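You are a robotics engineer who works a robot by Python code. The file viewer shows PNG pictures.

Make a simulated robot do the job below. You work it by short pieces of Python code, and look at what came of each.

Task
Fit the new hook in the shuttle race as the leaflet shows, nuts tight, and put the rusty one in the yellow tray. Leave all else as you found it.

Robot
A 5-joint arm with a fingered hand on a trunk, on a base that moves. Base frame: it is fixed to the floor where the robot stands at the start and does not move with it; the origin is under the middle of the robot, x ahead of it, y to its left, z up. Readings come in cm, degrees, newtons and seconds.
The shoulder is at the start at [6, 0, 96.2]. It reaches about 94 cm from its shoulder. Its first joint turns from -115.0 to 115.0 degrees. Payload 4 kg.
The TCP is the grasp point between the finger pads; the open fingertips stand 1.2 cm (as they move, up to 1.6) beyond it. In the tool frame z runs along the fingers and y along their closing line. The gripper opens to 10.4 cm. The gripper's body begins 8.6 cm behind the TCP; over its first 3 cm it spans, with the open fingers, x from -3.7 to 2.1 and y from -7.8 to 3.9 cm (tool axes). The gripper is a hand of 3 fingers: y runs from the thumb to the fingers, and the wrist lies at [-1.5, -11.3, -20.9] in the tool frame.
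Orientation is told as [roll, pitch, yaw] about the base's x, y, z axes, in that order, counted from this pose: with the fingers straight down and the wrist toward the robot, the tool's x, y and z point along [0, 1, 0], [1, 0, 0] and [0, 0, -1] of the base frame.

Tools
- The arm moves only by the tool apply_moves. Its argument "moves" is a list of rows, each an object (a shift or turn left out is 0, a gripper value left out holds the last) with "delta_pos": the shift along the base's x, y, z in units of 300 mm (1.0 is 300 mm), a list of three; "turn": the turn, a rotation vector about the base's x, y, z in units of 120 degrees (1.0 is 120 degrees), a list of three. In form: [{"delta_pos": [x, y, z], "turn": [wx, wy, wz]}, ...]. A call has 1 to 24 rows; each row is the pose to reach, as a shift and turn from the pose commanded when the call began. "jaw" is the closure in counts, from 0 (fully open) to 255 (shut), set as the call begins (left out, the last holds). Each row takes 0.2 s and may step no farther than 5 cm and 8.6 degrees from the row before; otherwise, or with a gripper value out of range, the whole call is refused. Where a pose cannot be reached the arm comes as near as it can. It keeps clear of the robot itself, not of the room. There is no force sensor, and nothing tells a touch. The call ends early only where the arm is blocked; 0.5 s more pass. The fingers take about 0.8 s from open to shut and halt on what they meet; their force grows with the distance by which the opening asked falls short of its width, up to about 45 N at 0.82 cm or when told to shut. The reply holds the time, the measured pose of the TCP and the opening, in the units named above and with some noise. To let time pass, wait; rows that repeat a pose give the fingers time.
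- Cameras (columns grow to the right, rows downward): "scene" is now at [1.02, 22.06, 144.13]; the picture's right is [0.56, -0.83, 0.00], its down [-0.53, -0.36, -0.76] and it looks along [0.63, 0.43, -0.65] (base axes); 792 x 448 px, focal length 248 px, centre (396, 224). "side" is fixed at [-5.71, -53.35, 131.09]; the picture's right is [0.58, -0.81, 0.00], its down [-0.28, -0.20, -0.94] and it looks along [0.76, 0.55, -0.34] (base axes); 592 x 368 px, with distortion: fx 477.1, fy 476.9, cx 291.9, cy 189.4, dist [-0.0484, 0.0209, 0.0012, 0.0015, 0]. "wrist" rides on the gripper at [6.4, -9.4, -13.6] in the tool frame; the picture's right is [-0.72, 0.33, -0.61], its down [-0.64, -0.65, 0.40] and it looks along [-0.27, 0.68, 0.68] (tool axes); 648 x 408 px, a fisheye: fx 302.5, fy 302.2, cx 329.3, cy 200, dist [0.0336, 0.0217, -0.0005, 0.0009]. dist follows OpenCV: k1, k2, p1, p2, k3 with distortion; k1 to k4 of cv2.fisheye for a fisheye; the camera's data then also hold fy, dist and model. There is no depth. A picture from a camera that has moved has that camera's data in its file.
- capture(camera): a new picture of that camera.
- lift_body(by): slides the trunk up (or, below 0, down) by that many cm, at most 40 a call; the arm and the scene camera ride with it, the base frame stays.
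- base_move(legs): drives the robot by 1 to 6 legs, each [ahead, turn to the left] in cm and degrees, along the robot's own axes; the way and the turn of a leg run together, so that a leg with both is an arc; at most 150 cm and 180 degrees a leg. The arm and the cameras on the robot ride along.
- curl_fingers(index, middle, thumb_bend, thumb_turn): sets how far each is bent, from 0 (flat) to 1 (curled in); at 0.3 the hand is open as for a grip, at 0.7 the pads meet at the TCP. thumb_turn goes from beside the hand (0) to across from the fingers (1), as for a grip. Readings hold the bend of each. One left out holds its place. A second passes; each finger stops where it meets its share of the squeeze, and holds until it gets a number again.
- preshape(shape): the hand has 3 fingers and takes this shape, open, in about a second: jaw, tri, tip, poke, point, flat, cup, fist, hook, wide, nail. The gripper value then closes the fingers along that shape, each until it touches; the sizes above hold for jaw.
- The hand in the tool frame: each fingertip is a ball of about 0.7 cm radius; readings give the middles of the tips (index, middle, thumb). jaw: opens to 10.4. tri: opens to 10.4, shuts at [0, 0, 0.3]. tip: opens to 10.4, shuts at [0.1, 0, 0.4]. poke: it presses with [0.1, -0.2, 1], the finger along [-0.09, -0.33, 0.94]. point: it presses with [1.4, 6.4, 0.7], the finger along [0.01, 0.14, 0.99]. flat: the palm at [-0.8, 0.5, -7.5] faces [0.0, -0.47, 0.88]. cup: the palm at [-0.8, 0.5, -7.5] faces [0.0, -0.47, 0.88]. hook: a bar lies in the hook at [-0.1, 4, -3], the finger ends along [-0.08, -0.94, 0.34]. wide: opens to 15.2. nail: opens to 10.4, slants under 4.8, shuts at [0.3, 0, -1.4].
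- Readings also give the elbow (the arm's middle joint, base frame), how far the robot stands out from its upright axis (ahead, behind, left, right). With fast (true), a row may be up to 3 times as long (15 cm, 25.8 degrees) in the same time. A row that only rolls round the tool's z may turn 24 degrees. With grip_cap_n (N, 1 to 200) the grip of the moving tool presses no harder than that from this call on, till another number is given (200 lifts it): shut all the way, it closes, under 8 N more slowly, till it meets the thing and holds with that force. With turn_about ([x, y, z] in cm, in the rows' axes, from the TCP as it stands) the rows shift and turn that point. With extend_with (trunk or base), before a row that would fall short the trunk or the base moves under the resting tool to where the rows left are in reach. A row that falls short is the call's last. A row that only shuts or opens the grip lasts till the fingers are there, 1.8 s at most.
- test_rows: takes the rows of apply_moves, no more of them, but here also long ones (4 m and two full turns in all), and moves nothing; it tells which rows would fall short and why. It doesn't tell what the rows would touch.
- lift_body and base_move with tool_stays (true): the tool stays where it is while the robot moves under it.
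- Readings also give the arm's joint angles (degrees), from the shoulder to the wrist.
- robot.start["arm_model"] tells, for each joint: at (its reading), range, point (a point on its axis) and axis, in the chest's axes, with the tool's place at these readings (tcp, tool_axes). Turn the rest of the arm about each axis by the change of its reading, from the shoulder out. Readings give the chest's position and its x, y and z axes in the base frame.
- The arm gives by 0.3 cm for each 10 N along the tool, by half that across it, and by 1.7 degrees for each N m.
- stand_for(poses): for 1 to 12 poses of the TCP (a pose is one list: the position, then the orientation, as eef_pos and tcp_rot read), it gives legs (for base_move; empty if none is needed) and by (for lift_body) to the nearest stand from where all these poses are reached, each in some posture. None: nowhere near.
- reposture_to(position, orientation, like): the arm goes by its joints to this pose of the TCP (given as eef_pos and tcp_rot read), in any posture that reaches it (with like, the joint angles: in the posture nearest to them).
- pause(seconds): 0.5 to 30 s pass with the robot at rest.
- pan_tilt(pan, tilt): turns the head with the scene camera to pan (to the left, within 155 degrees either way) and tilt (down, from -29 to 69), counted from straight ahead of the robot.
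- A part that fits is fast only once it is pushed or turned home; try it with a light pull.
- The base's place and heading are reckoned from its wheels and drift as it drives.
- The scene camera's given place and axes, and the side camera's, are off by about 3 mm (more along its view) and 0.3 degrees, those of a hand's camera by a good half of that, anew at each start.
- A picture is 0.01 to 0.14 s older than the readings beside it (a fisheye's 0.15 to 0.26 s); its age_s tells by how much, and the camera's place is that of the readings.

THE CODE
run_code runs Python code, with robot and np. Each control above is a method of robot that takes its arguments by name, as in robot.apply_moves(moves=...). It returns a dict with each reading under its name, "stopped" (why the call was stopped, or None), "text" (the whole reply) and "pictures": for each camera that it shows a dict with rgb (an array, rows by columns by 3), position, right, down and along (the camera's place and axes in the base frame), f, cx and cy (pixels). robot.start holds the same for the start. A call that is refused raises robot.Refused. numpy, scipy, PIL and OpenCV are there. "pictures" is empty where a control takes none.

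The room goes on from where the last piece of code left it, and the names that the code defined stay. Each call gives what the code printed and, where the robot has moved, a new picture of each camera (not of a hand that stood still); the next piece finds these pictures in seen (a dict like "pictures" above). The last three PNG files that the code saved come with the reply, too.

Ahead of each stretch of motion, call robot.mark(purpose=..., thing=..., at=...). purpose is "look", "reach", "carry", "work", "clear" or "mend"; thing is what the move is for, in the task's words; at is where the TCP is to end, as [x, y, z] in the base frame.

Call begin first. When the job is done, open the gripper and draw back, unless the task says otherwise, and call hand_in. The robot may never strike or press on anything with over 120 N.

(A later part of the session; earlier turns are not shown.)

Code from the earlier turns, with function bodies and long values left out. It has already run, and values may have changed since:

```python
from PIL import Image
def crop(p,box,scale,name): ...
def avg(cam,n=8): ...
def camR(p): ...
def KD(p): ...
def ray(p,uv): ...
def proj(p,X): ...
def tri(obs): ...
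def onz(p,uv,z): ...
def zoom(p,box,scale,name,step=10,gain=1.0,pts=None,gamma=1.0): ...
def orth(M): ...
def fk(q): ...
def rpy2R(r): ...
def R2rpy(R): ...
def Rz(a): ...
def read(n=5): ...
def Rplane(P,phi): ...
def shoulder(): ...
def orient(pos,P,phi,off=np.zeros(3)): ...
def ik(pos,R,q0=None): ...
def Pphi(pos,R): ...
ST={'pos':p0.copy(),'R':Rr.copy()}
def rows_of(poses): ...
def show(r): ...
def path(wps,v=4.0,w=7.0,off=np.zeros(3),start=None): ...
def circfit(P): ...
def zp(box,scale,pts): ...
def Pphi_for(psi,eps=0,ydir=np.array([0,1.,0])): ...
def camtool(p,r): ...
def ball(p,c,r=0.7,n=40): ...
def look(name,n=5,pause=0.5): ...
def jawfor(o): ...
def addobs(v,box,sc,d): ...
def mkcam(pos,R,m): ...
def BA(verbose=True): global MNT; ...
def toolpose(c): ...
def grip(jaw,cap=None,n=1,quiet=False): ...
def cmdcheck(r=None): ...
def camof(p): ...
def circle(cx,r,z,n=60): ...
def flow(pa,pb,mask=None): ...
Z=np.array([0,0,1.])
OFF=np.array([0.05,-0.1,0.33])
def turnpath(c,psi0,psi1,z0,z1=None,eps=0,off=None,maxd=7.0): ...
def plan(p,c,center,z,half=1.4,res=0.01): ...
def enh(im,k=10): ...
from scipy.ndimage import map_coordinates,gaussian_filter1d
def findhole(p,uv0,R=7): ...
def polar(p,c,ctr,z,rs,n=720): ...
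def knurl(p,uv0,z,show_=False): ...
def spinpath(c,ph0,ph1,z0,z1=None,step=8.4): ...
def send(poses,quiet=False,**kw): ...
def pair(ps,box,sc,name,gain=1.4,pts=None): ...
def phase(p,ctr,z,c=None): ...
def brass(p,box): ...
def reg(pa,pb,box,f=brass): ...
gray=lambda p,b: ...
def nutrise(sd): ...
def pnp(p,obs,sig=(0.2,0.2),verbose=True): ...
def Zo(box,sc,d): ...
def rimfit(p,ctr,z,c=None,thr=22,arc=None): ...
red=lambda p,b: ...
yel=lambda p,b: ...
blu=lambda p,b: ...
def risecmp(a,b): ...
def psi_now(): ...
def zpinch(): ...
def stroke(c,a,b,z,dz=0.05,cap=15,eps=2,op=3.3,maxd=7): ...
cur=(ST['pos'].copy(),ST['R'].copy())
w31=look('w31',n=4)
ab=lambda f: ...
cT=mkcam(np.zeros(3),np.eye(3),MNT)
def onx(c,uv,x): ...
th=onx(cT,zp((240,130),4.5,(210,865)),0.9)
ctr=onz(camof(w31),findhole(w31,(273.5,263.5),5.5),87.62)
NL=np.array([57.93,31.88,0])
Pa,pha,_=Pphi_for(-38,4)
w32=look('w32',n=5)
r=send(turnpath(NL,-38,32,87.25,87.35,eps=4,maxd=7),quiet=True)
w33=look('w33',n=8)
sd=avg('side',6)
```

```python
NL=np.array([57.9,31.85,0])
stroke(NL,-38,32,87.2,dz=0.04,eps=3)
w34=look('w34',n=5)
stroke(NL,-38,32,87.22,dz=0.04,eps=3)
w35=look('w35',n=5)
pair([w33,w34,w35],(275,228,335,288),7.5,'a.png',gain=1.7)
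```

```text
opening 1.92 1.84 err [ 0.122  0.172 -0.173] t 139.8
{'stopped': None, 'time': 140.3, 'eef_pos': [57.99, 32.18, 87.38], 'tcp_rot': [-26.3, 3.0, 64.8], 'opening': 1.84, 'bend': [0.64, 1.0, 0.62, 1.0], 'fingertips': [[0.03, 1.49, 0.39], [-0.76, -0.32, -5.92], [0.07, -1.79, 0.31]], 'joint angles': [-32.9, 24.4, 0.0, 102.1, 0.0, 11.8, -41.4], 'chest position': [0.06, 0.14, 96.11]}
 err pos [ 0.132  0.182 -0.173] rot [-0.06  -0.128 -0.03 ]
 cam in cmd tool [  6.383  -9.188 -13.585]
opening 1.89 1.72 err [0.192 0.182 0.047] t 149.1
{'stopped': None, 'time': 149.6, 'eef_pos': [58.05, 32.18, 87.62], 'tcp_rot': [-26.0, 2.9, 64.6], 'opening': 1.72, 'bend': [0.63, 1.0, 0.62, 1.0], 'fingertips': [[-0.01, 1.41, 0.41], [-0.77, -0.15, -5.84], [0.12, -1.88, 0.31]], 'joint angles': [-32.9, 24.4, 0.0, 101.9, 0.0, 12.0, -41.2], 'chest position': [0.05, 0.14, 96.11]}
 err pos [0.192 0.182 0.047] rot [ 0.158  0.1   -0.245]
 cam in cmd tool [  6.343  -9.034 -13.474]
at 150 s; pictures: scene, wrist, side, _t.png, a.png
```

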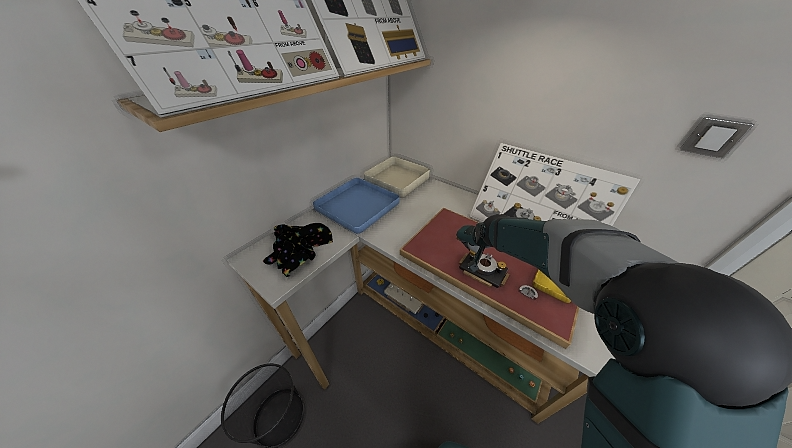

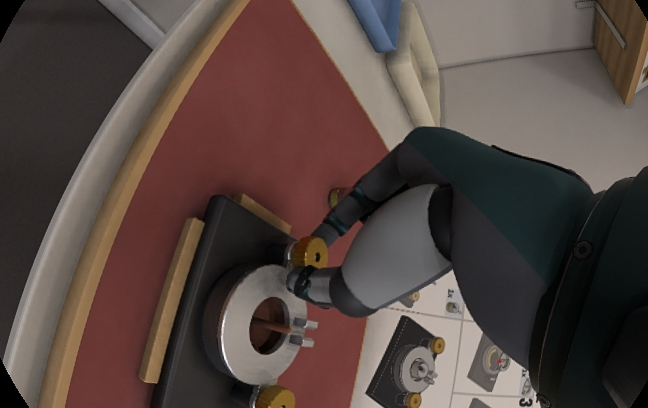

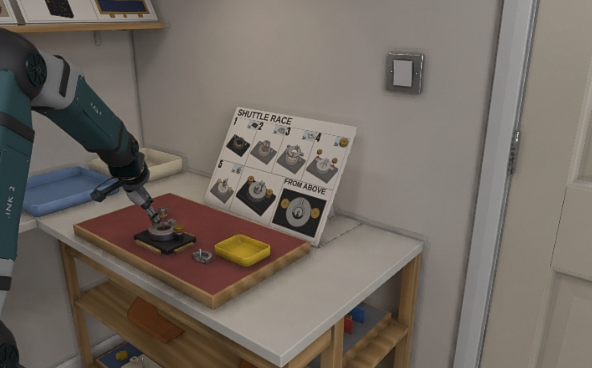

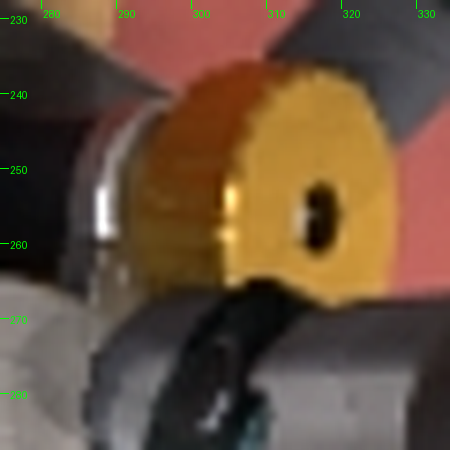

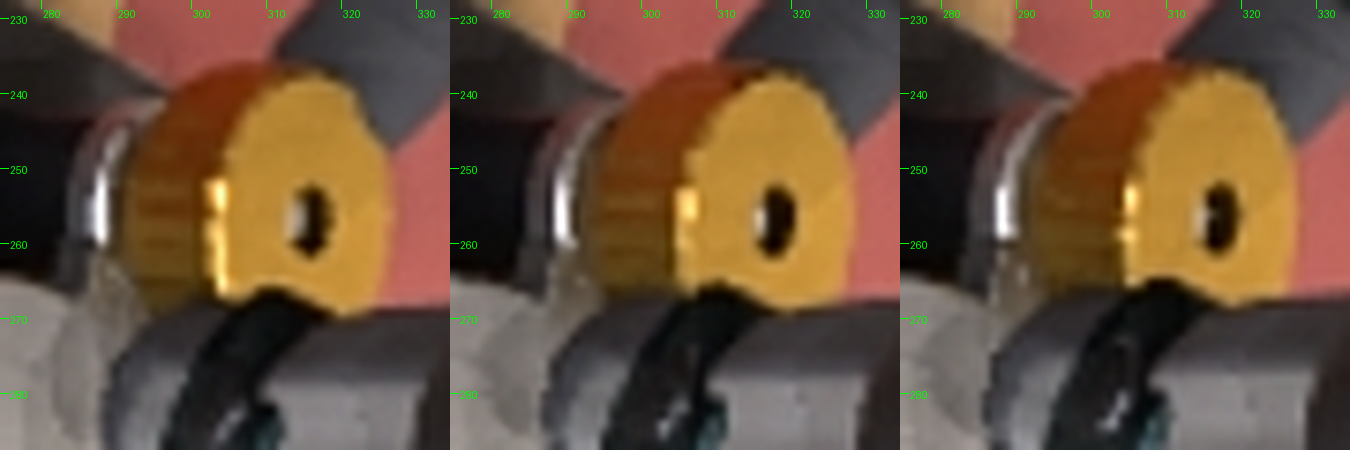

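```python
def rise2(a,b):
    e=reg(a,b,(278,240,290,263),gray); rg=reg(a,b,(246,292,292,355),gray); h=reg(a,b,(308,247,322,263),yel); f=reg(a,b,(321,249,332,264),brass); t=reg(a,b,(297,238,310,249),red)
    print('ear',e,'ring',rg,'hole',h,'far',f,'topedge',t,' rise px',((h[0]+f[0])/2-e[0]).round(2))
rise2(w33,w34); rise2(w34,w35); rise2(w33,w35)
c=camof(w35); print(proj(c,NL+Z*88.2)-proj(c,NL+Z*87.2))
def cyl(c,ctr,r,z0,z1): return np.vstack([proj(c,circle(ctr,r,z0,40)),proj(c,circle(ctr,r,z1,40))])
ctr=onz(c,findhole(w35,(317,256.5)),87.68); print(ctr)
zoom(w35,(255,220,345,300),12,'a.png',gain=2,pts=np.vstack([cyl(c,ctr,1.17,87.68,86.78),proj(c,circle(ctr,0.85,86.3,40))]))
```

```text
ear [1.49 0.18] ring [2.212 0.926] hole [ 2.04  -0.053] far [1.697 0.01 ] topedge [1.636 1.306]  rise px 0.38
ear [-1.212 -0.009] ring [-0.663 -0.145] hole [-0.933 -0.307] far [-0.807 -0.217] topedge [-0.783 -0.196]  rise px 0.34
ear [ 0.352 -0.18 ] ring [1.48  0.755] hole [ 1.103 -0.331] far [ 0.858 -0.32 ] topedge [ 1.8   -0.129]  rise px 0.63
[14.481  1.016]
[57.806 31.846 87.68 ]
at 150 s; pictures: a.png
```

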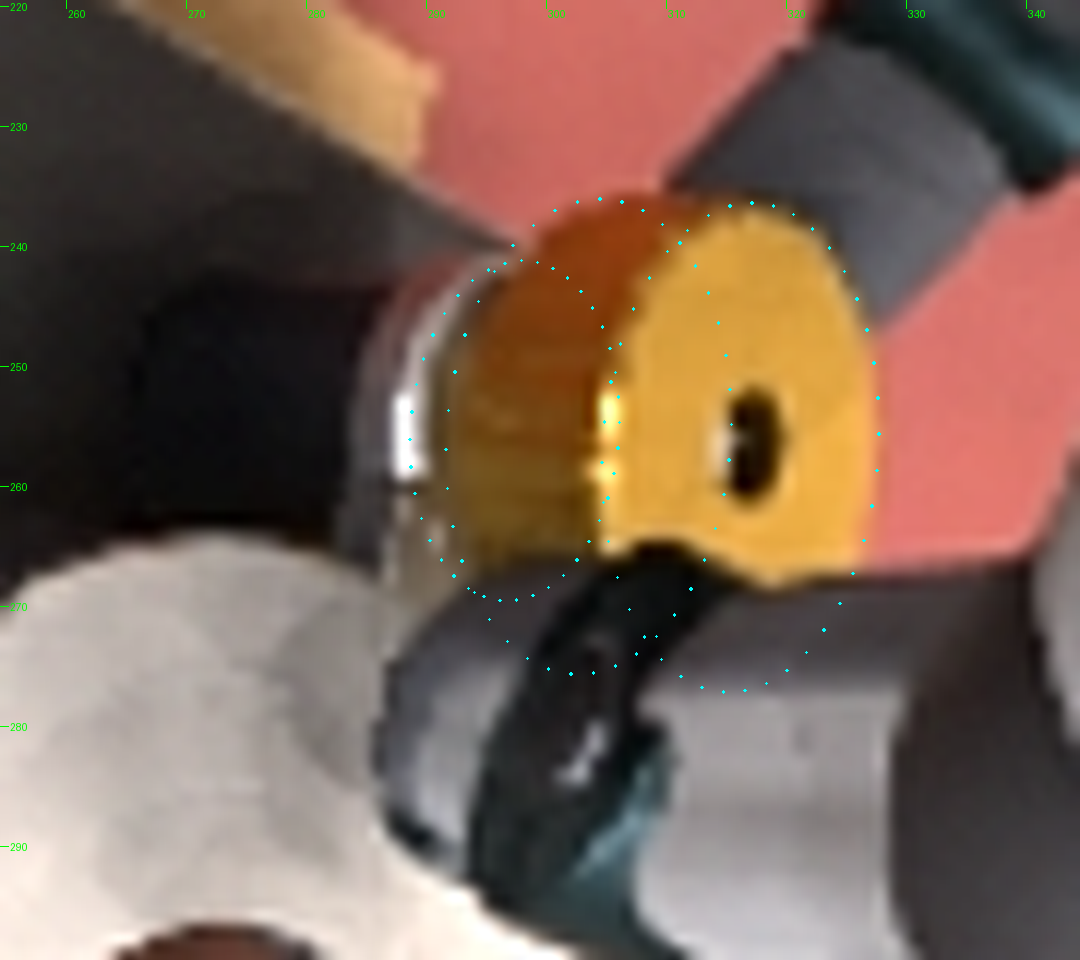

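```python
def rollcycle(c,z,sgn,psi=-10,D=4.7,ri=1.58,rt=1.68,amax=62,na=9,nc=3,eps=1):
    "one round of rolling; sgn=+1 loosens. The path of the pinch's middle, from and to the index side's start"
    P,ph,_=Pphi_for(psi,eps); R=orient(c+Z*z,P,ph,OFF)[0]; y=R[:,1]*[1,1,0]; y/=np.linalg.norm(y); x=np.cross(Z,y)
    th=np.radians(np.linspace(-amax,amax,na+1))*sgn; bump=0.55*np.linspace(-1,1,na+1)**6
    A=[(ri+b)*(np.sin(t)*x+np.cos(t)*y)-D/2*y for t,b in zip(th,bump)]
    B=[-(rt+b)*(np.sin(t)*x+np.cos(t)*y)+D/2*y for t,b in zip(th,bump)]
    pts=A+[A[-1]+(B[0]-A[-1])*k/nc for k in range(1,nc)]+B+[B[-1]+(A[0]-B[-1])*k/nc for k in range(1,nc)]
    return pts,P,ph
def poses_of(c,z,pts,P,ph,off=None):
    off=OFF if off is None else off; out=[]
    zs=np.linspace(z[0],z[1],len(pts)) if np.ndim(z) else np.full(len(pts),z)
    for d,zz in zip(pts,zs):
        p=c+Z*zz+d; R=orient(p,P,ph,off)[0]; out.append((p-R@off,R))
    return out
def roll(c,z,sgn,n=1,dz=0.1,**kw):
    pts,P,ph=rollcycle(c,z,sgn,**kw); mid=(pts[-1]+pts[-2])/2
    seq=[mid*0.5,mid]+[pts[-1]]+pts*n; seq=seq[:-1]+[mid,mid*0.5,mid*0]
    return send(poses_of(c,(z,z+sgn*dz*n),seq,P,ph),quiet=True)
NL=np.array([57.9,31.87,0])
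cur=(ST['pos'].copy(),ST['R'].copy())
r=send([cur,cur]+turnpath(NL,32,-10,87.26,87.26,eps=1,maxd=8.3),jaw=jawfor(3.15),quiet=True)
w36=look('w36',n=6)
print(np.round(rollcycle(NL,87.25,1)[0],2)[:,:2].tolist())
zoom(w36,(255,200,375,330),8,'a.png',gain=1.4)
```

```text
{'stopped': None, 'time': 153.1, 'eef_pos': [58.13, 31.9, 87.49], 'tcp_rot': [7.4, 1.1, 19.4], 'opening': 3.25, 'bend': [0.57, 0.93, 0.57, 1.0], 'fingertips': [[0.06, 2.36, 0.34], [-0.87, -0.38, -4.75], [0.09, -2.54, 0.29]], 'joint angles': [-29.4, 25.8, 0.0, 98.3, 0.0, 19.3, 12.5], 'chest position': [0.04, 0.14, 96.11]}
 err pos [ 0.1    0.082 -0.089] rot [-0.088  0.075  0.024]
 cam in cmd tool [  6.478  -9.227 -13.637]
[[-0.65, -2.22], [-0.73, -1.6], [-0.68, -1.19], [-0.64, -0.82], [-0.67, -0.44], [-0.8, -0.08], [-1.01, 0.24], [-1.27, 0.51], [-1.57, 0.79], [-1.9, 1.33], [-1.07, 1.65], [-0.25, 1.97], [0.58, 2.29], [0.64, 1.65], [0.58, 1.22], [0.54, 0.82], [0.58, 0.42], [0.71, 0.04], [0.93, -0.3], [1.22, -0.59], [1.53, -0.89], [1.88, -1.43], [1.04, -1.69], [0.19, -1.96]]
at 153 s; pictures: scene, wrist, side, a.png
```

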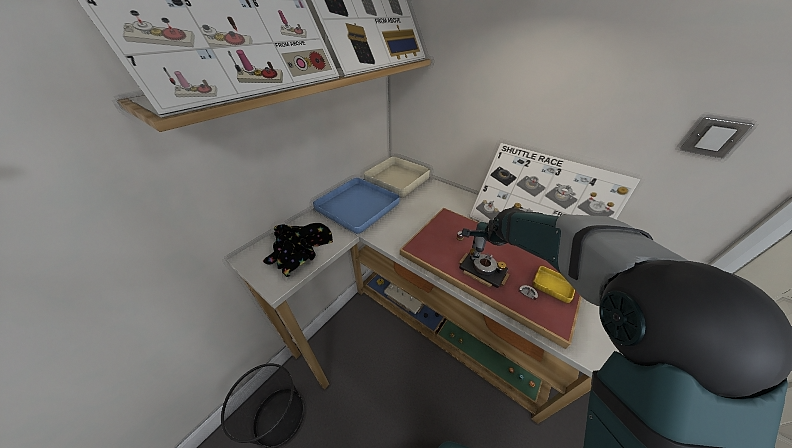

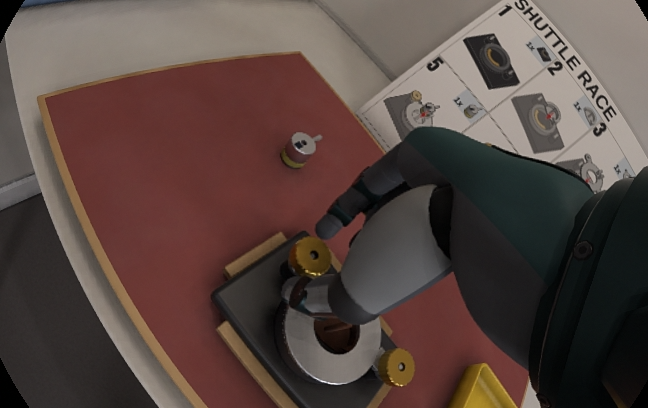

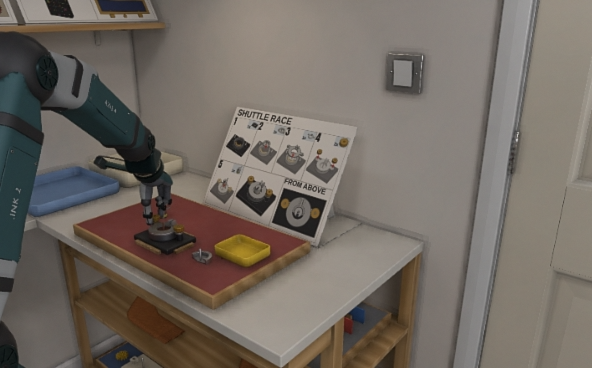

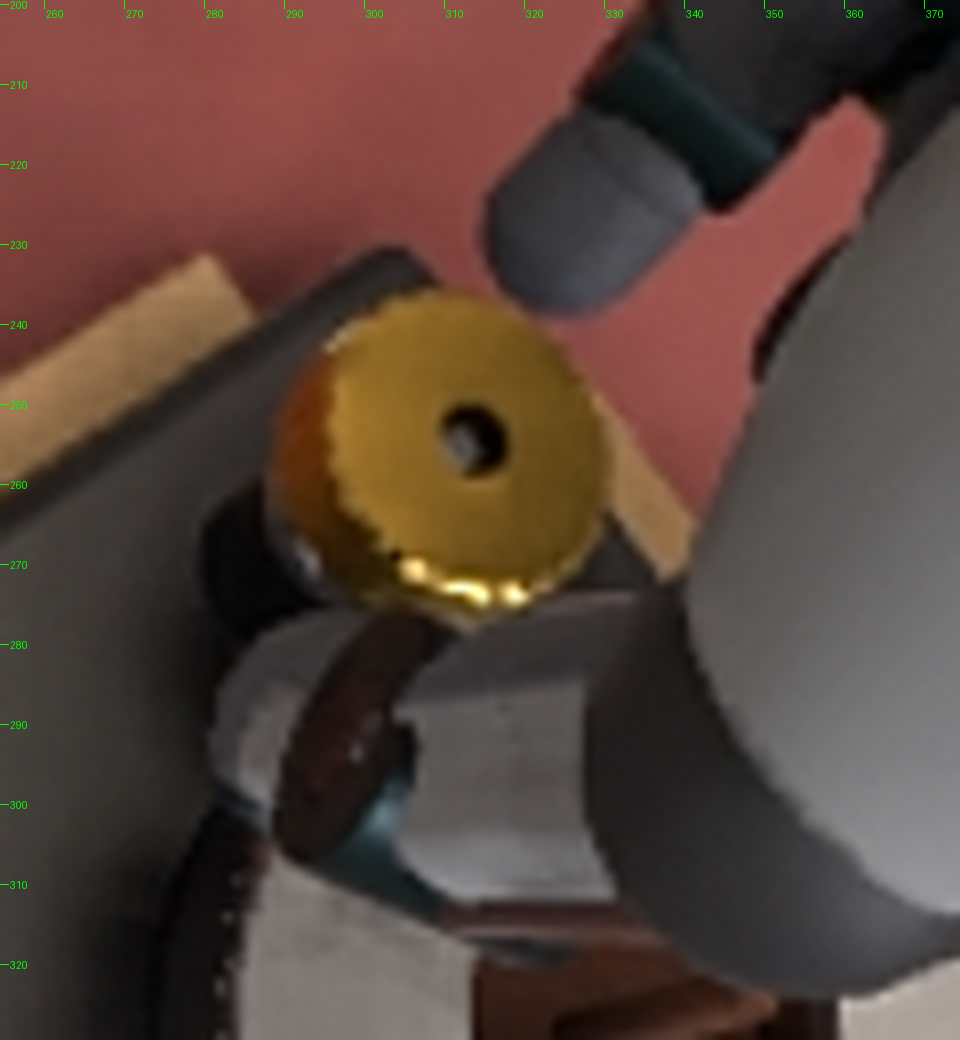

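```python
ctr=onz(camof(w36),findhole(w36,(313.5,254.5)),87.68); print(ctr,phase(w36,ctr,87.68))
NL=np.array([57.87,31.85,0])
r=roll(NL,87.27,1,n=1,dz=0.06,D=4.9)
w37=look('w37',n=6)
ctr=onz(camof(w37),findhole(w37,(313.5,254.5)),87.68); print(ctr,phase(w37,ctr,87.68))
pair([w36,w37],(270,222,345,290),9,'a.png',gain=1.7)
print('post',reg(w36,w37,(277,258,292,276),gray),'corner',reg(w36,w37,(292,226,310,235),gray),'hole',reg(w36,w37,(306,247,322,262),yel),'R',reg(w36,w37,(378,348,416,388),yel))
c=camof(w37); print(proj(c,NL+Z*88.2)-proj(c,NL+Z*87.2))
```

```text
[57.843 31.909 87.68 ] (np.float64(2.8), 112, 321, np.float64(1.0))
{'stopped': None, 'time': 160.2, 'eef_pos': [58.05, 32.06, 87.65], 'tcp_rot': [7.6, 0.9, 19.2], 'opening': 3.25, 'bend': [0.58, 0.93, 0.57, 1.0], 'fingertips': [[0.06, 2.36, 0.34], [-0.86, -0.47, -4.69], [0.0, -2.27, 0.27]], 'joint angles': [-29.5, 25.6, 0.0, 98.5, 0.0, 19.1, 12.8], 'chest position': [0.07, -0.1, 96.2]}
 err pos [0.05  0.262 0.001] rot [ 0.167 -0.047 -0.177]
 cam in cmd tool [  6.501  -9.117 -13.535]
[57.887 31.764 87.68 ] (np.float64(10.2), 127, 302, np.float64(1.0))
post [1.545 1.229] corner [1.391 1.547] hole [1.488 1.316] R [1.09  0.443]
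[ 8.271 -5.77 ]
at 160 s; pictures: scene, wrist, side, _t.png, a.png
```

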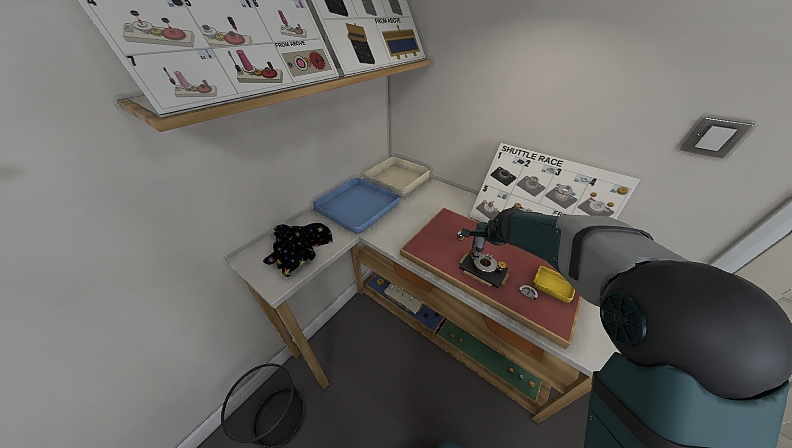

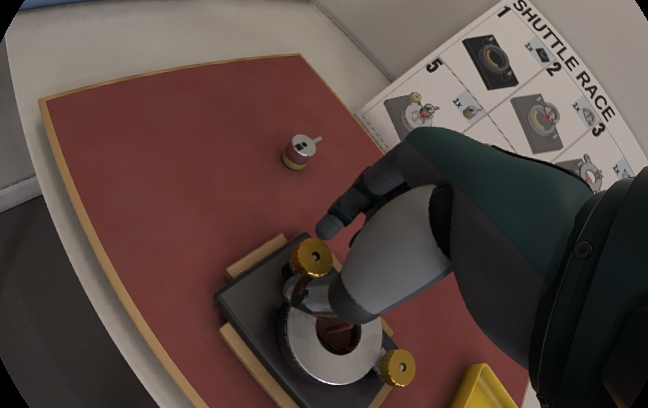

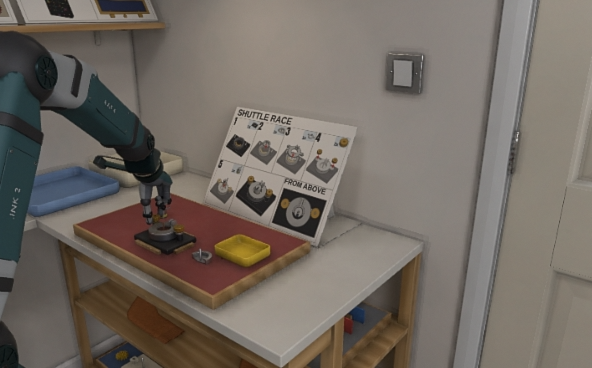

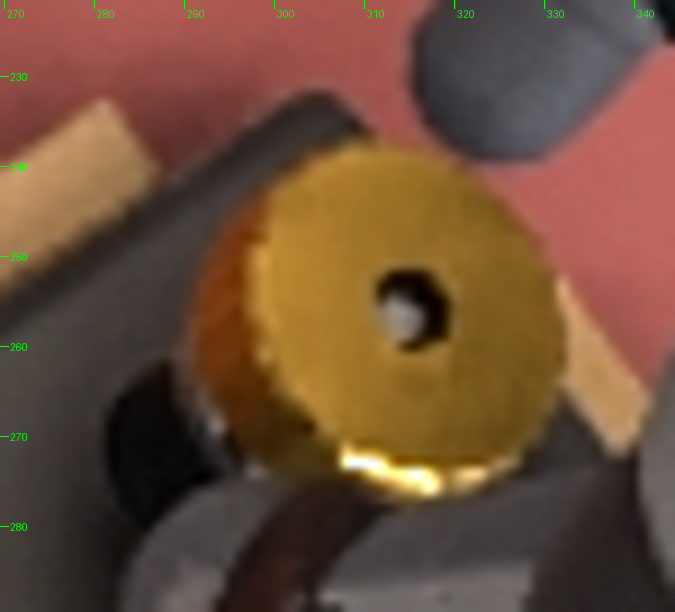

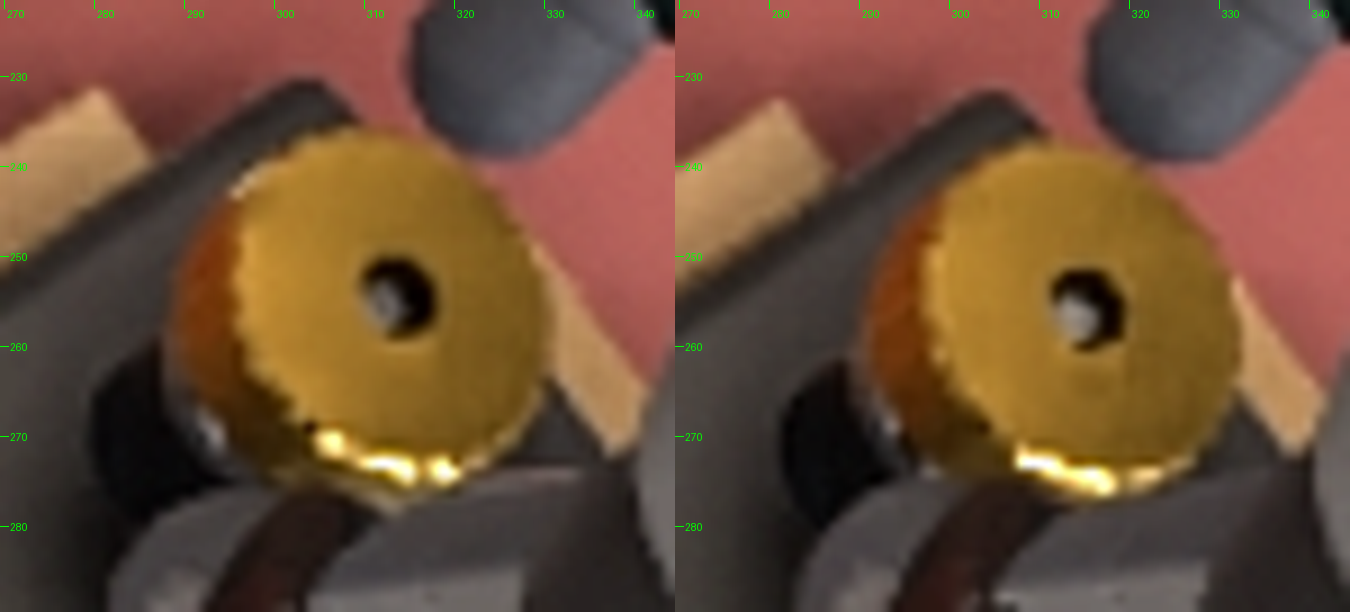

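```python
NL=np.array([57.88,31.82,0])
Pa,pha,_=Pphi_for(-10,0)
r=send(path([(NL+Z*87.2,Pa,pha)],off=OFF),quiet=True)
r=grip(255,10,quiet=True)
w38=look('w38',n=3)
r=send(path([(NL+Z*87.55,Pa,pha,0.18)],off=OFF),quiet=True)
w39=look('w39',n=3)
pair([w38,w39],(270,222,345,290),9,'a.png',gain=1.7)
```

```text
{'stopped': None, 'time': 162.8, 'eef_pos': [58.21, 31.86, 87.54], 'tcp_rot': [7.7, 0.2, 19.2], 'opening': 1.9, 'bend': [0.63, 1.0, 0.62, 1.0], 'fingertips': [[0.0, 1.49, 0.47], [-0.89, -0.43, -5.65], [0.07, -1.93, 0.36]], 'joint angles': [-29.3, 25.5, 0.0, 99.3, 0.0, 17.7, 12.7], 'chest position': [0.08, -0.1, 96.2]}
 err pos [0.205 0.095 0.02 ] rot [-0.005  0.21  -0.145]
 cam in cmd tool [  6.433  -9.084 -13.575]
{'stopped': None, 'time': 164.2, 'eef_pos': [58.1, 31.97, 87.62], 'tcp_rot': [7.7, 0.2, 19.2], 'opening': 1.79, 'bend': [0.63, 1.0, 0.62, 1.0], 'fingertips': [[0.0, 1.49, 0.47], [-0.94, -0.29, -5.84], [-0.08, -1.8, 0.28]], 'joint angles': [-29.4, 25.3, 0.0, 99.2, 0.0, 18.0, 12.8], 'chest position': [0.1, -0.09, 96.2]}
 err pos [ 0.095  0.205 -0.25 ] rot [-0.005  0.21  -0.145]
 cam in cmd tool [  6.425  -9.023 -13.354]
at 164 s; pictures: scene, wrist, side, _t.png, a.png
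```

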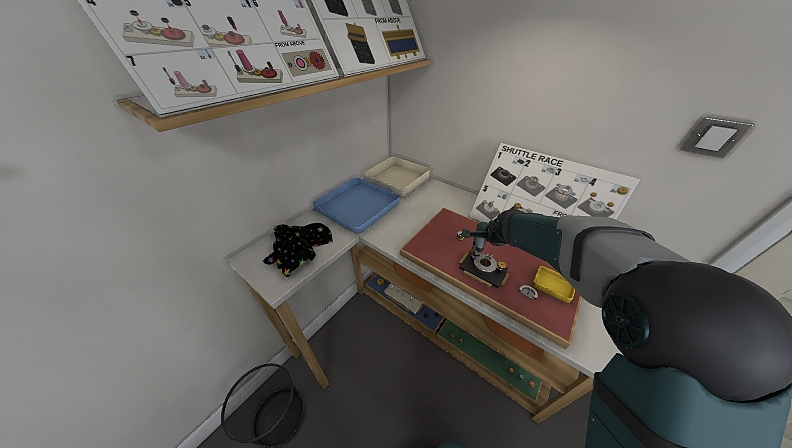

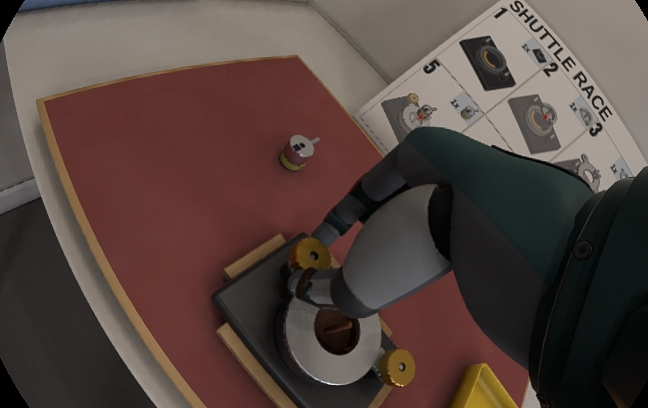

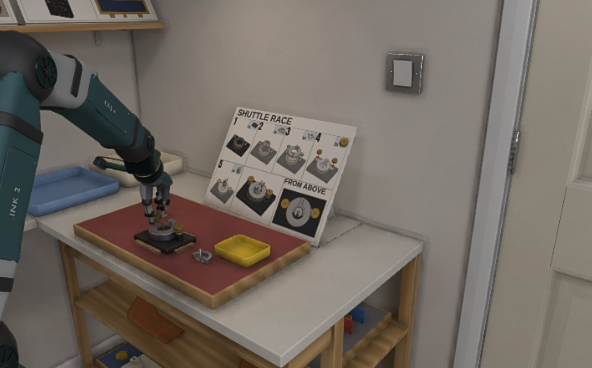

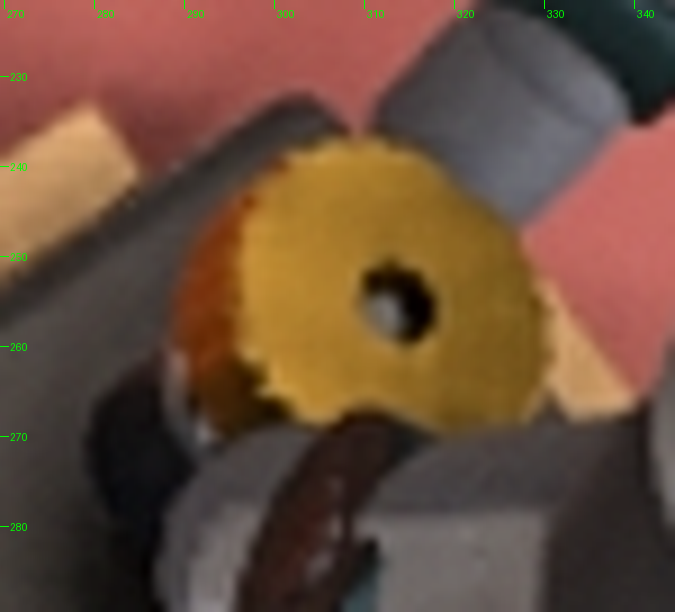

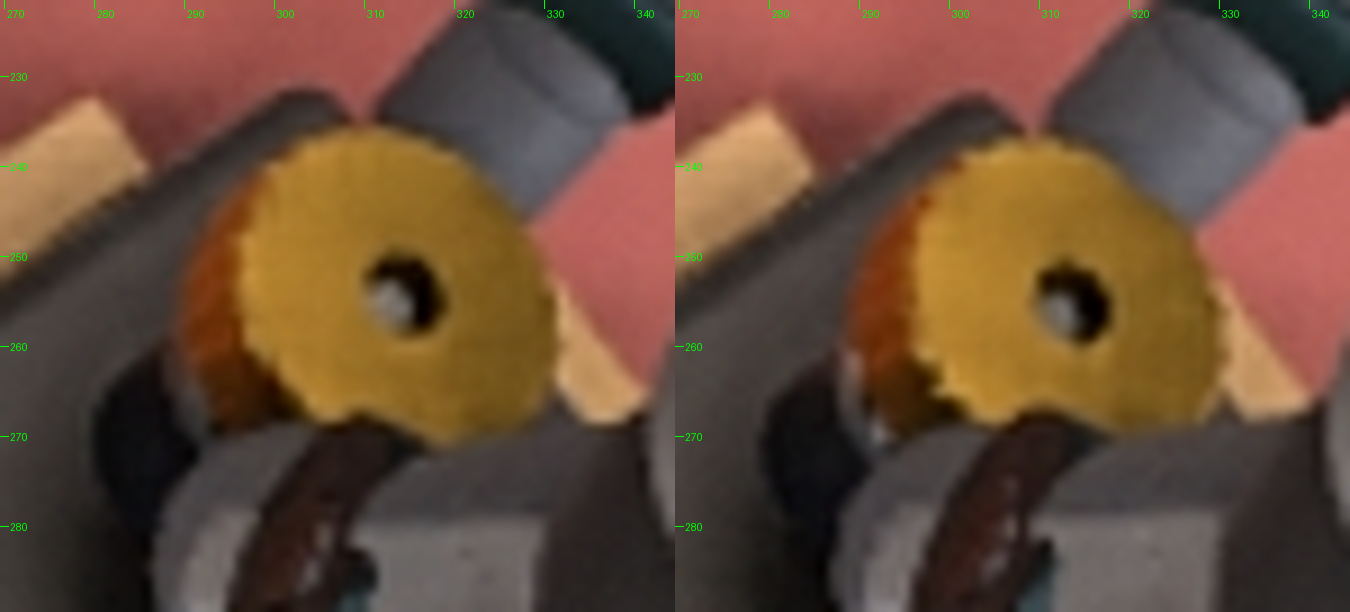

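```python
NL=np.array([57.88,31.84,0])
stroke(NL,-38,32,87.25,dz=0.1,eps=3)
w40=look('w40',n=4); rise2(w35,w40)
stroke(NL,-38,32,87.27,dz=0.1,eps=3)
w41=look('w41',n=4); rise2(w40,w41)
pair([w35,w40,w41],(275,228,335,288),7.5,'a.png',gain=1.7)
```

```text
opening 1.82 1.69 err [ 0.282  0.172 -0.083] t 171.8
{'stopped': None, 'time': 172.3, 'eef_pos': [58.09, 32.16, 87.55], 'tcp_rot': [-26.3, 3.1, 65.0], 'opening': 1.69, 'bend': [0.63, 1.0, 0.63, 1.0], 'fingertips': [[0.11, 1.44, 0.37], [-0.83, -0.13, -5.93], [0.09, -1.78, 0.31]], 'joint angles': [-32.8, 24.3, 0.0, 102.1, 0.0, 11.9, -41.5], 'chest position': [0.1, -0.09, 96.21]}
 err pos [ 0.252  0.172 -0.113] rot [-0.151 -0.086  0.168]
 cam in cmd tool [  6.195  -9.235 -13.412]
ear [ 0.293 -0.214] ring [-0.126 -1.091] hole [ 0.51  -0.659] far [ 0.352 -0.486] topedge [-0.066 -0.182]  rise px 0.14
opening 1.92 1.9 err [ 0.212  0.142 -0.113] t 181.3
{'stopped': None, 'time': 181.8, 'eef_pos': [58.05, 32.14, 87.57], 'tcp_rot': [-26.3, 2.9, 64.9], 'opening': 1.89, 'bend': [0.63, 1.0, 0.62, 1.0], 'fingertips': [[0.0, 1.57, 0.43], [-0.92, -0.24, -5.84], [0.08, -1.7, 0.29]], 'joint angles': [-32.9, 24.1, 0.0, 102.2, 0.0, 11.8, -41.6], 'chest position': [0.11, -0.1, 96.2]}
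 err pos [ 0.212  0.152 -0.113] rot [ 0.03  -0.171  0.068]
 cam in cmd tool [  6.327  -9.336 -13.515]
ear [-0.6   -0.085] ring [-0.721 -0.028] hole [-0.671  0.16 ] far [-0.583  0.018] topedge [-0.227  0.042]  rise px -0.03
at 182 s; pictures: scene, wrist, side, _t.png, a.png
```

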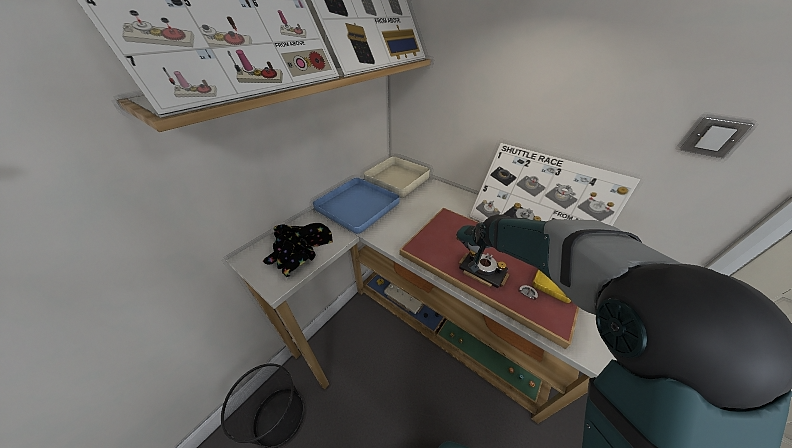

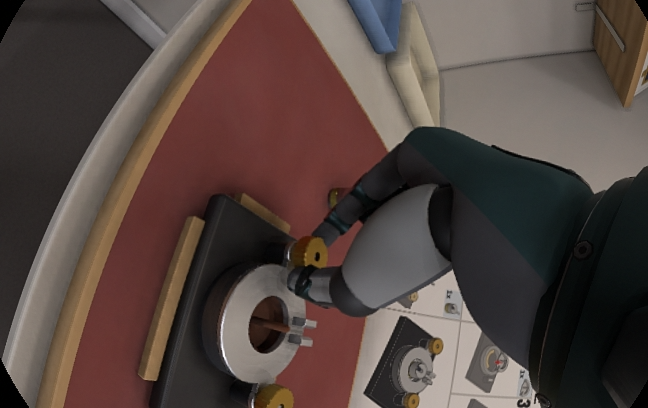

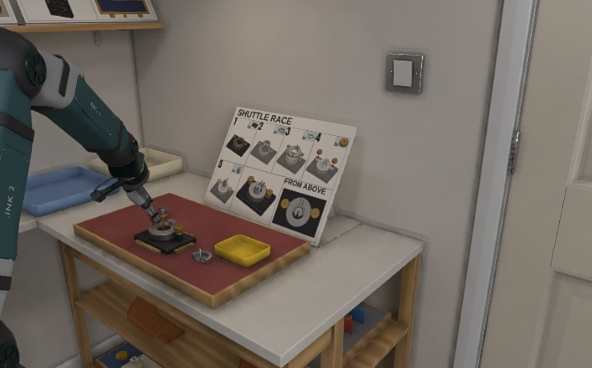

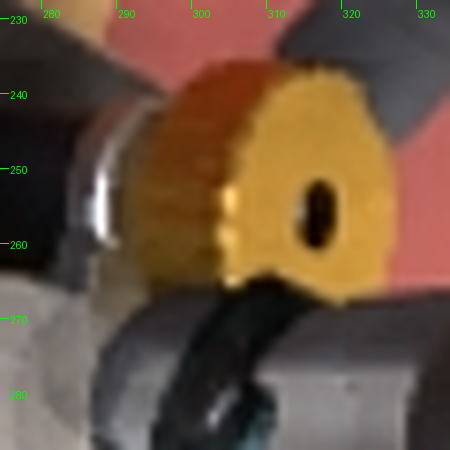

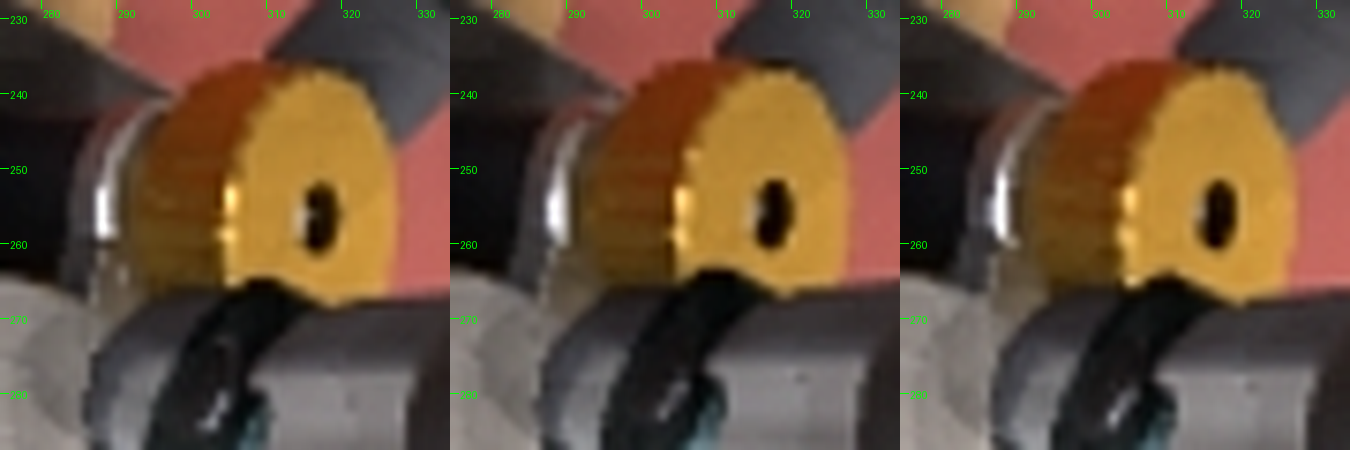

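```python
seq=[w33,w34,w35,w40,w41]
for p in seq:
    a=p['rgb'].astype(float); uv=findhole(p,(317,256)); 
    us=np.arange(-32,12.1,0.25); prof=np.stack([map_coordinates(a[...,k],[np.full_like(us,uv[1])+dv+us*0.07,uv[0]+us],order=3) for k in range(3) for dv in(-1,0,1)]).reshape(3,3,-1).mean(1)
    p['prof']=prof; print(uv, 'stud',(prof[2][(us>-4)&(us<2)]-15).clip(0).sum()*0.25/prof[0][(us>4)&(us<7)].mean())
rows=[np.repeat(np.clip(p['prof'].T*2,0,255).astype(np.uint8)[None],8,0) for p in seq]
im=Image.fromarray(np.vstack(rows)); im.resize((im.width*7,im.height*7),Image.NEAREST).save('a.png')
for p in seq[1:]:
    print('ring hole',reg(w33,p,(244,292,292,355),gray),'ring edge',reg(w33,p,(212,290,232,350),gray),'Rnut',reg(w33,p,(255,384,292,403),yel),'post',reg(w33,p,(278,244,285,262),gray),'ear',reg(w33,p,(284,246,291,262),gray),'top',reg(w33,p,(300,238,330,263),red))
```

```text
[315.752 257.11 ] stud 1.3348558746434849
[317.861 257.058] stud 1.071340480750221
[316.858 256.817] stud 0.9950540400428001
[317.341 256.133] stud 0.7444196185764804
[316.69  256.271] stud 0.593929699063709
ring hole [2.211 0.926] ring edge [2.916 0.432] Rnut [2.969 1.396] post [1.305 0.232] ear [1.509 0.248] top [2.148 0.005]
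ring hole [1.48  0.754] ring edge [ 2.196 -0.097] Rnut [2.591 1.095] post [0.181 0.56 ] ear [ 0.423 -0.056] top [ 1.311 -0.39 ]
ring hole [ 1.339 -0.28 ] ring edge [ 2.147 -0.911] Rnut [ 1.885 -0.183] post [ 0.519 -0.216] ear [ 0.983 -0.396] top [ 1.573 -0.88 ]
ring hole [ 0.625 -0.318] ring edge [ 1.451 -0.461] Rnut [ 1.107 -0.276] post [ 0.023 -0.468] ear [ 0.068 -0.527] top [ 0.99  -0.735]
at 182 s; pictures: a.png
```

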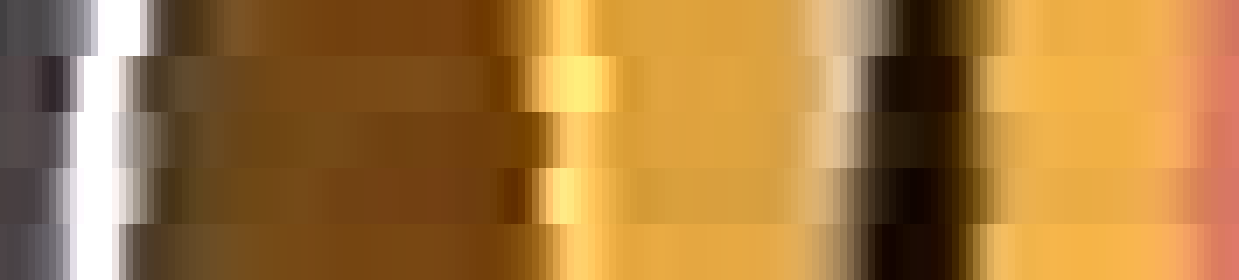

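```python
def studvis(p,uv0=(317,256)):
    a=p['rgb'].astype(float); uv=findhole(p,uv0)
    us=np.arange(-32,12.1,0.25); prof=np.stack([map_coordinates(a[...,k],[np.full_like(us,uv[1])+dv+us*0.07,uv[0]+us],order=3) for k in range(3) for dv in(-1,0,1)]).reshape(3,3,-1).mean(1)
    g=prof[2]*((us>-32)&(us<-24)); g=np.clip(g-0.6*g.max(),0,None)
    print('hole',uv,'stud',((prof[2][(us>-4)&(us<2)]-15).clip(0).sum()*0.25/prof[0][(us>4)&(us<7)].mean()).round(2),'ear at',((g*us).sum()/g.sum()).round(2))
for p in seq: studvis(p)
stroke(NL,-38,32,87.28,dz=0.12,eps=3)
w42=look('w42',n=4); studvis(w42)
stroke(NL,-38,32,87.3,dz=0.12,eps=3)
w43=look('w43',n=4); studvis(w43)
pair([w41,w42,w43],(275,228,335,288),7.5,'a.png',gain=1.7)
```

```text
hole [315.752 257.11 ] stud 1.33 ear at -27.86
hole [317.861 257.058] stud 1.07 ear at -28.54
hole [316.858 256.817] stud 1.0 ear at -28.7
hole [317.341 256.133] stud 0.74 ear at -28.67
hole [316.69  256.271] stud 0.59 ear at -28.75
opening 1.8 1.84 err [ 0.242  0.212 -0.113] t 190.7
{'stopped': None, 'time': 191.2, 'eef_pos': [58.07, 32.21, 87.58], 'tcp_rot': [-26.1, 2.8, 64.7], 'opening': 1.8, 'bend': [0.63, 1.0, 0.62, 1.0], 'fingertips': [[0.04, 1.41, 0.43], [-0.88, -0.19, -5.92], [0.0, -1.85, 0.32]], 'joint angles': [-32.9, 24.3, 0.0, 101.8, 0.0, 12.1, -41.3], 'chest position': [0.09, -0.09, 96.2]}
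 err pos [ 0.232  0.222 -0.133] rot [ 0.206 -0.033 -0.142]
 cam in cmd tool [  6.202  -9.113 -13.533]
hole [315.045 257.111] stud 0.65 ear at -29.21
opening 1.96 2.0 err [ 0.242  0.132 -0.093] t 200.1
{'stopped': None, 'time': 200.6, 'eef_pos': [58.04, 32.16, 87.63], 'tcp_rot': [-26.3, 2.8, 64.9], 'opening': 1.88, 'bend': [0.64, 1.0, 0.62, 1.0], 'fingertips': [[-0.08, 1.5, 0.42], [-0.86, -0.31, -5.85], [-0.06, -1.76, 0.33]], 'joint angles': [-32.9, 24.2, 0.0, 102.1, 0.0, 11.7, -41.5], 'chest position': [0.09, -0.11, 96.2]}
 err pos [ 0.202  0.172 -0.103] rot [ 0.121 -0.213  0.068]
 cam in cmd tool [  6.37   -9.185 -13.378]
hole [316.623 257.018] stud 0.39 ear at -29.32
at 201 s; pictures: scene, wrist, side, _t.png, a.png
```

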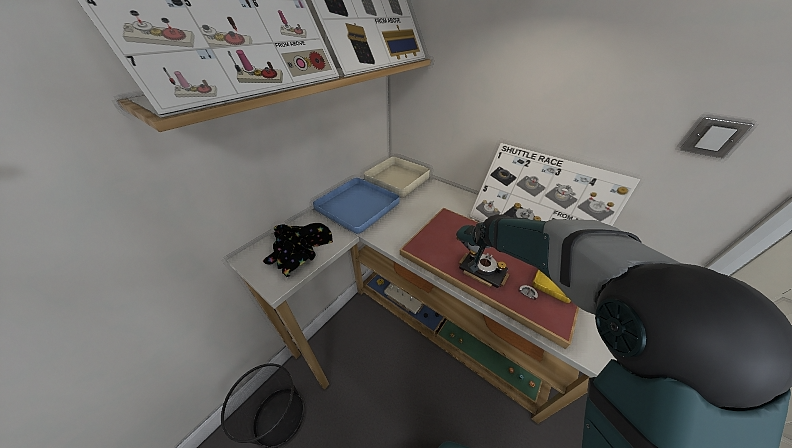

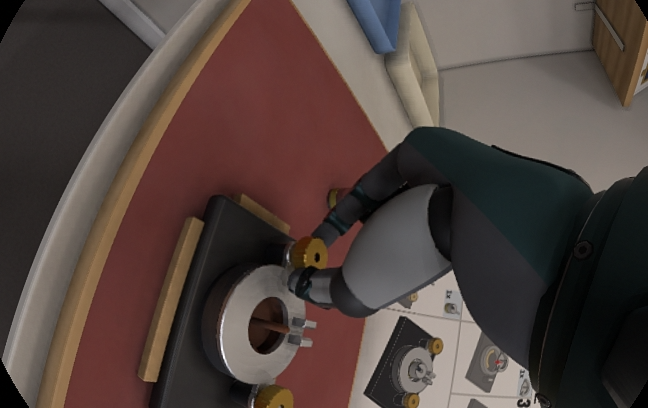

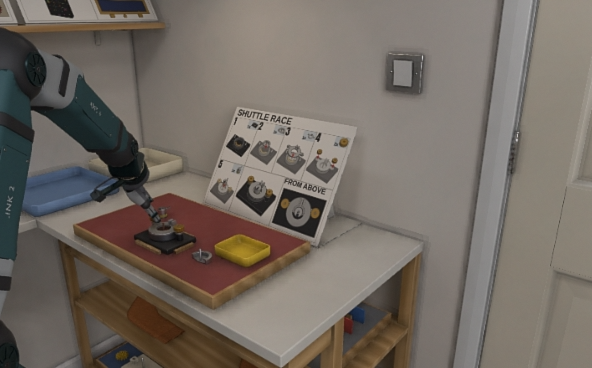

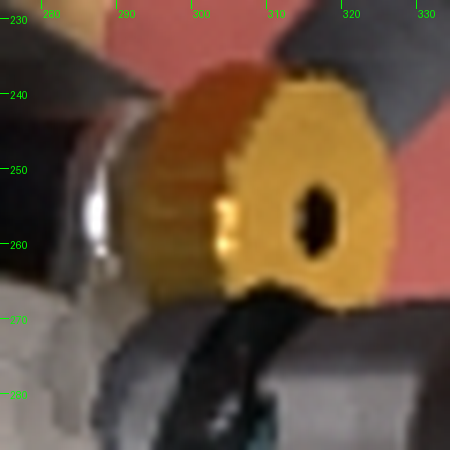

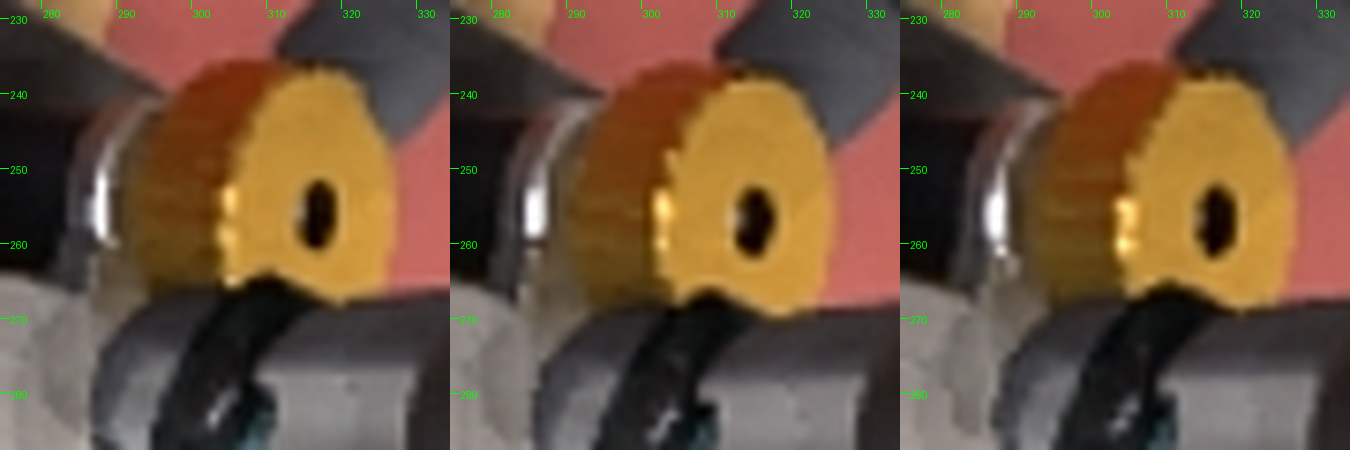

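```python
NL=np.array([57.88,31.84,0])
cur=(ST['pos'].copy(),ST['R'].copy())
r=send([cur,cur]+turnpath(NL,32,-28,87.42,87.3,eps=1,maxd=8.3),jaw=jawfor(3.15),quiet=True,grip_cap_n=30)
w44=look('w44',n=5)
Pa,pha,_=Pphi_for(-28,1); R=ST['R']; yv=R[:,1]*[1,1,0]; yv/=np.linalg.norm(yv); xv=np.cross(Z,yv)
ft=np.array(w44['r']['fingertips']); dI=R@(ft[0]-OFF)*[1,1,0]; dT=R@(ft[2]-OFF)*[1,1,0]
def iarc(th,rr): return rr*(np.sin(np.radians(th))*xv+np.cos(np.radians(th))*yv)-dI
def ph_(p,z=87.7):
    ctr=onz(camof(p),findhole(p,proj(camof(p),NL+Z*z)),z); return ctr,phase(p,ctr,z)
print(ph_(w44))
r=send(poses_of(NL,87.3,[iarc(-15,2.2),iarc(-25,1.9),iarc(-25,1.6),iarc(-20,1.35),iarc(-12,1.35)],Pa,pha),quiet=True)
w45=look('w45',n=5); print(ph_(w45))
r=send(poses_of(NL,87.3,[iarc(-6,1.35)],Pa,pha),quiet=True)
w46=look('w46',n=5); print(ph_(w46))
pair([w44,w45,w46],(280,205,355,290),6,'a.png',gain=1.2)
```

```text
{'stopped': None, 'time': 204.6, 'eef_pos': [58.16, 31.9, 87.45], 'tcp_rot': [23.0, 1.2, 0.3], 'opening': 3.3, 'bend': [0.57, 0.93, 0.58, 1.0], 'fingertips': [[-0.03, 2.36, 0.39], [-0.93, -0.39, -4.76], [-0.04, -2.4, 0.35]], 'joint angles': [-28.3, 23.3, 0.0, 105.8, 0.0, 9.1, 36.0], 'chest position': [0.07, -0.1, 96.2]}
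 err pos [ 0.174  0.235 -0.132] rot [-0.084  0.2    0.02 ]
 cam in cmd tool [  6.522  -9.186 -13.547]
(array([57.839, 31.822, 87.7  ]), (np.float64(6.2), 1111, 370, np.float64(1.0)))
{'stopped': None, 'time': 206.5, 'eef_pos': [57.18, 31.44, 87.59], 'tcp_rot': [23.2, 1.1, 0.3], 'opening': 3.21, 'bend': [0.56, 0.93, 0.58, 1.0], 'fingertips': [[0.04, 2.43, 0.44], [-0.93, -0.39, -4.76], [-0.04, -2.4, 0.35]], 'joint angles': [-28.4, 21.8, 0.0, 108.1, 0.0, 8.2, 36.2], 'chest position': [0.1, -0.11, 96.2]}
 err pos [0.33  0.01  0.008] rot [ 0.116  0.101 -0.301]
 cam in cmd tool [  6.432  -9.079 -13.631]
(array([57.603, 31.99 , 87.7  ]), (np.float64(6.2), 1047, 361, np.float64(1.0)))
{'stopped': None, 'time': 207.7, 'eef_pos': [57.15, 31.54, 87.59], 'tcp_rot': [23.2, 0.9, 0.6], 'opening': 3.21, 'bend': [0.56, 0.93, 0.58, 1.0], 'fingertips': [[0.04, 2.43, 0.44], [-0.93, -0.39, -4.76], [-0.04, -2.4, 0.35]], 'joint angles': [-28.6, 21.9, 0.0, 108.0, 0.0, 8.1, 36.0], 'chest position': [0.11, -0.12, 96.2]}
 err pos [ 0.278 -0.029  0.008] rot [ 0.118 -0.099 -0.108]
 cam in cmd tool [  6.395  -9.169 -13.602]
(array([57.651, 32.009, 87.7  ]), (np.float64(11.5), 971, 335, np.float64(1.0)))
at 208 s; pictures: scene, wrist, side, _t.png, a.png
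```

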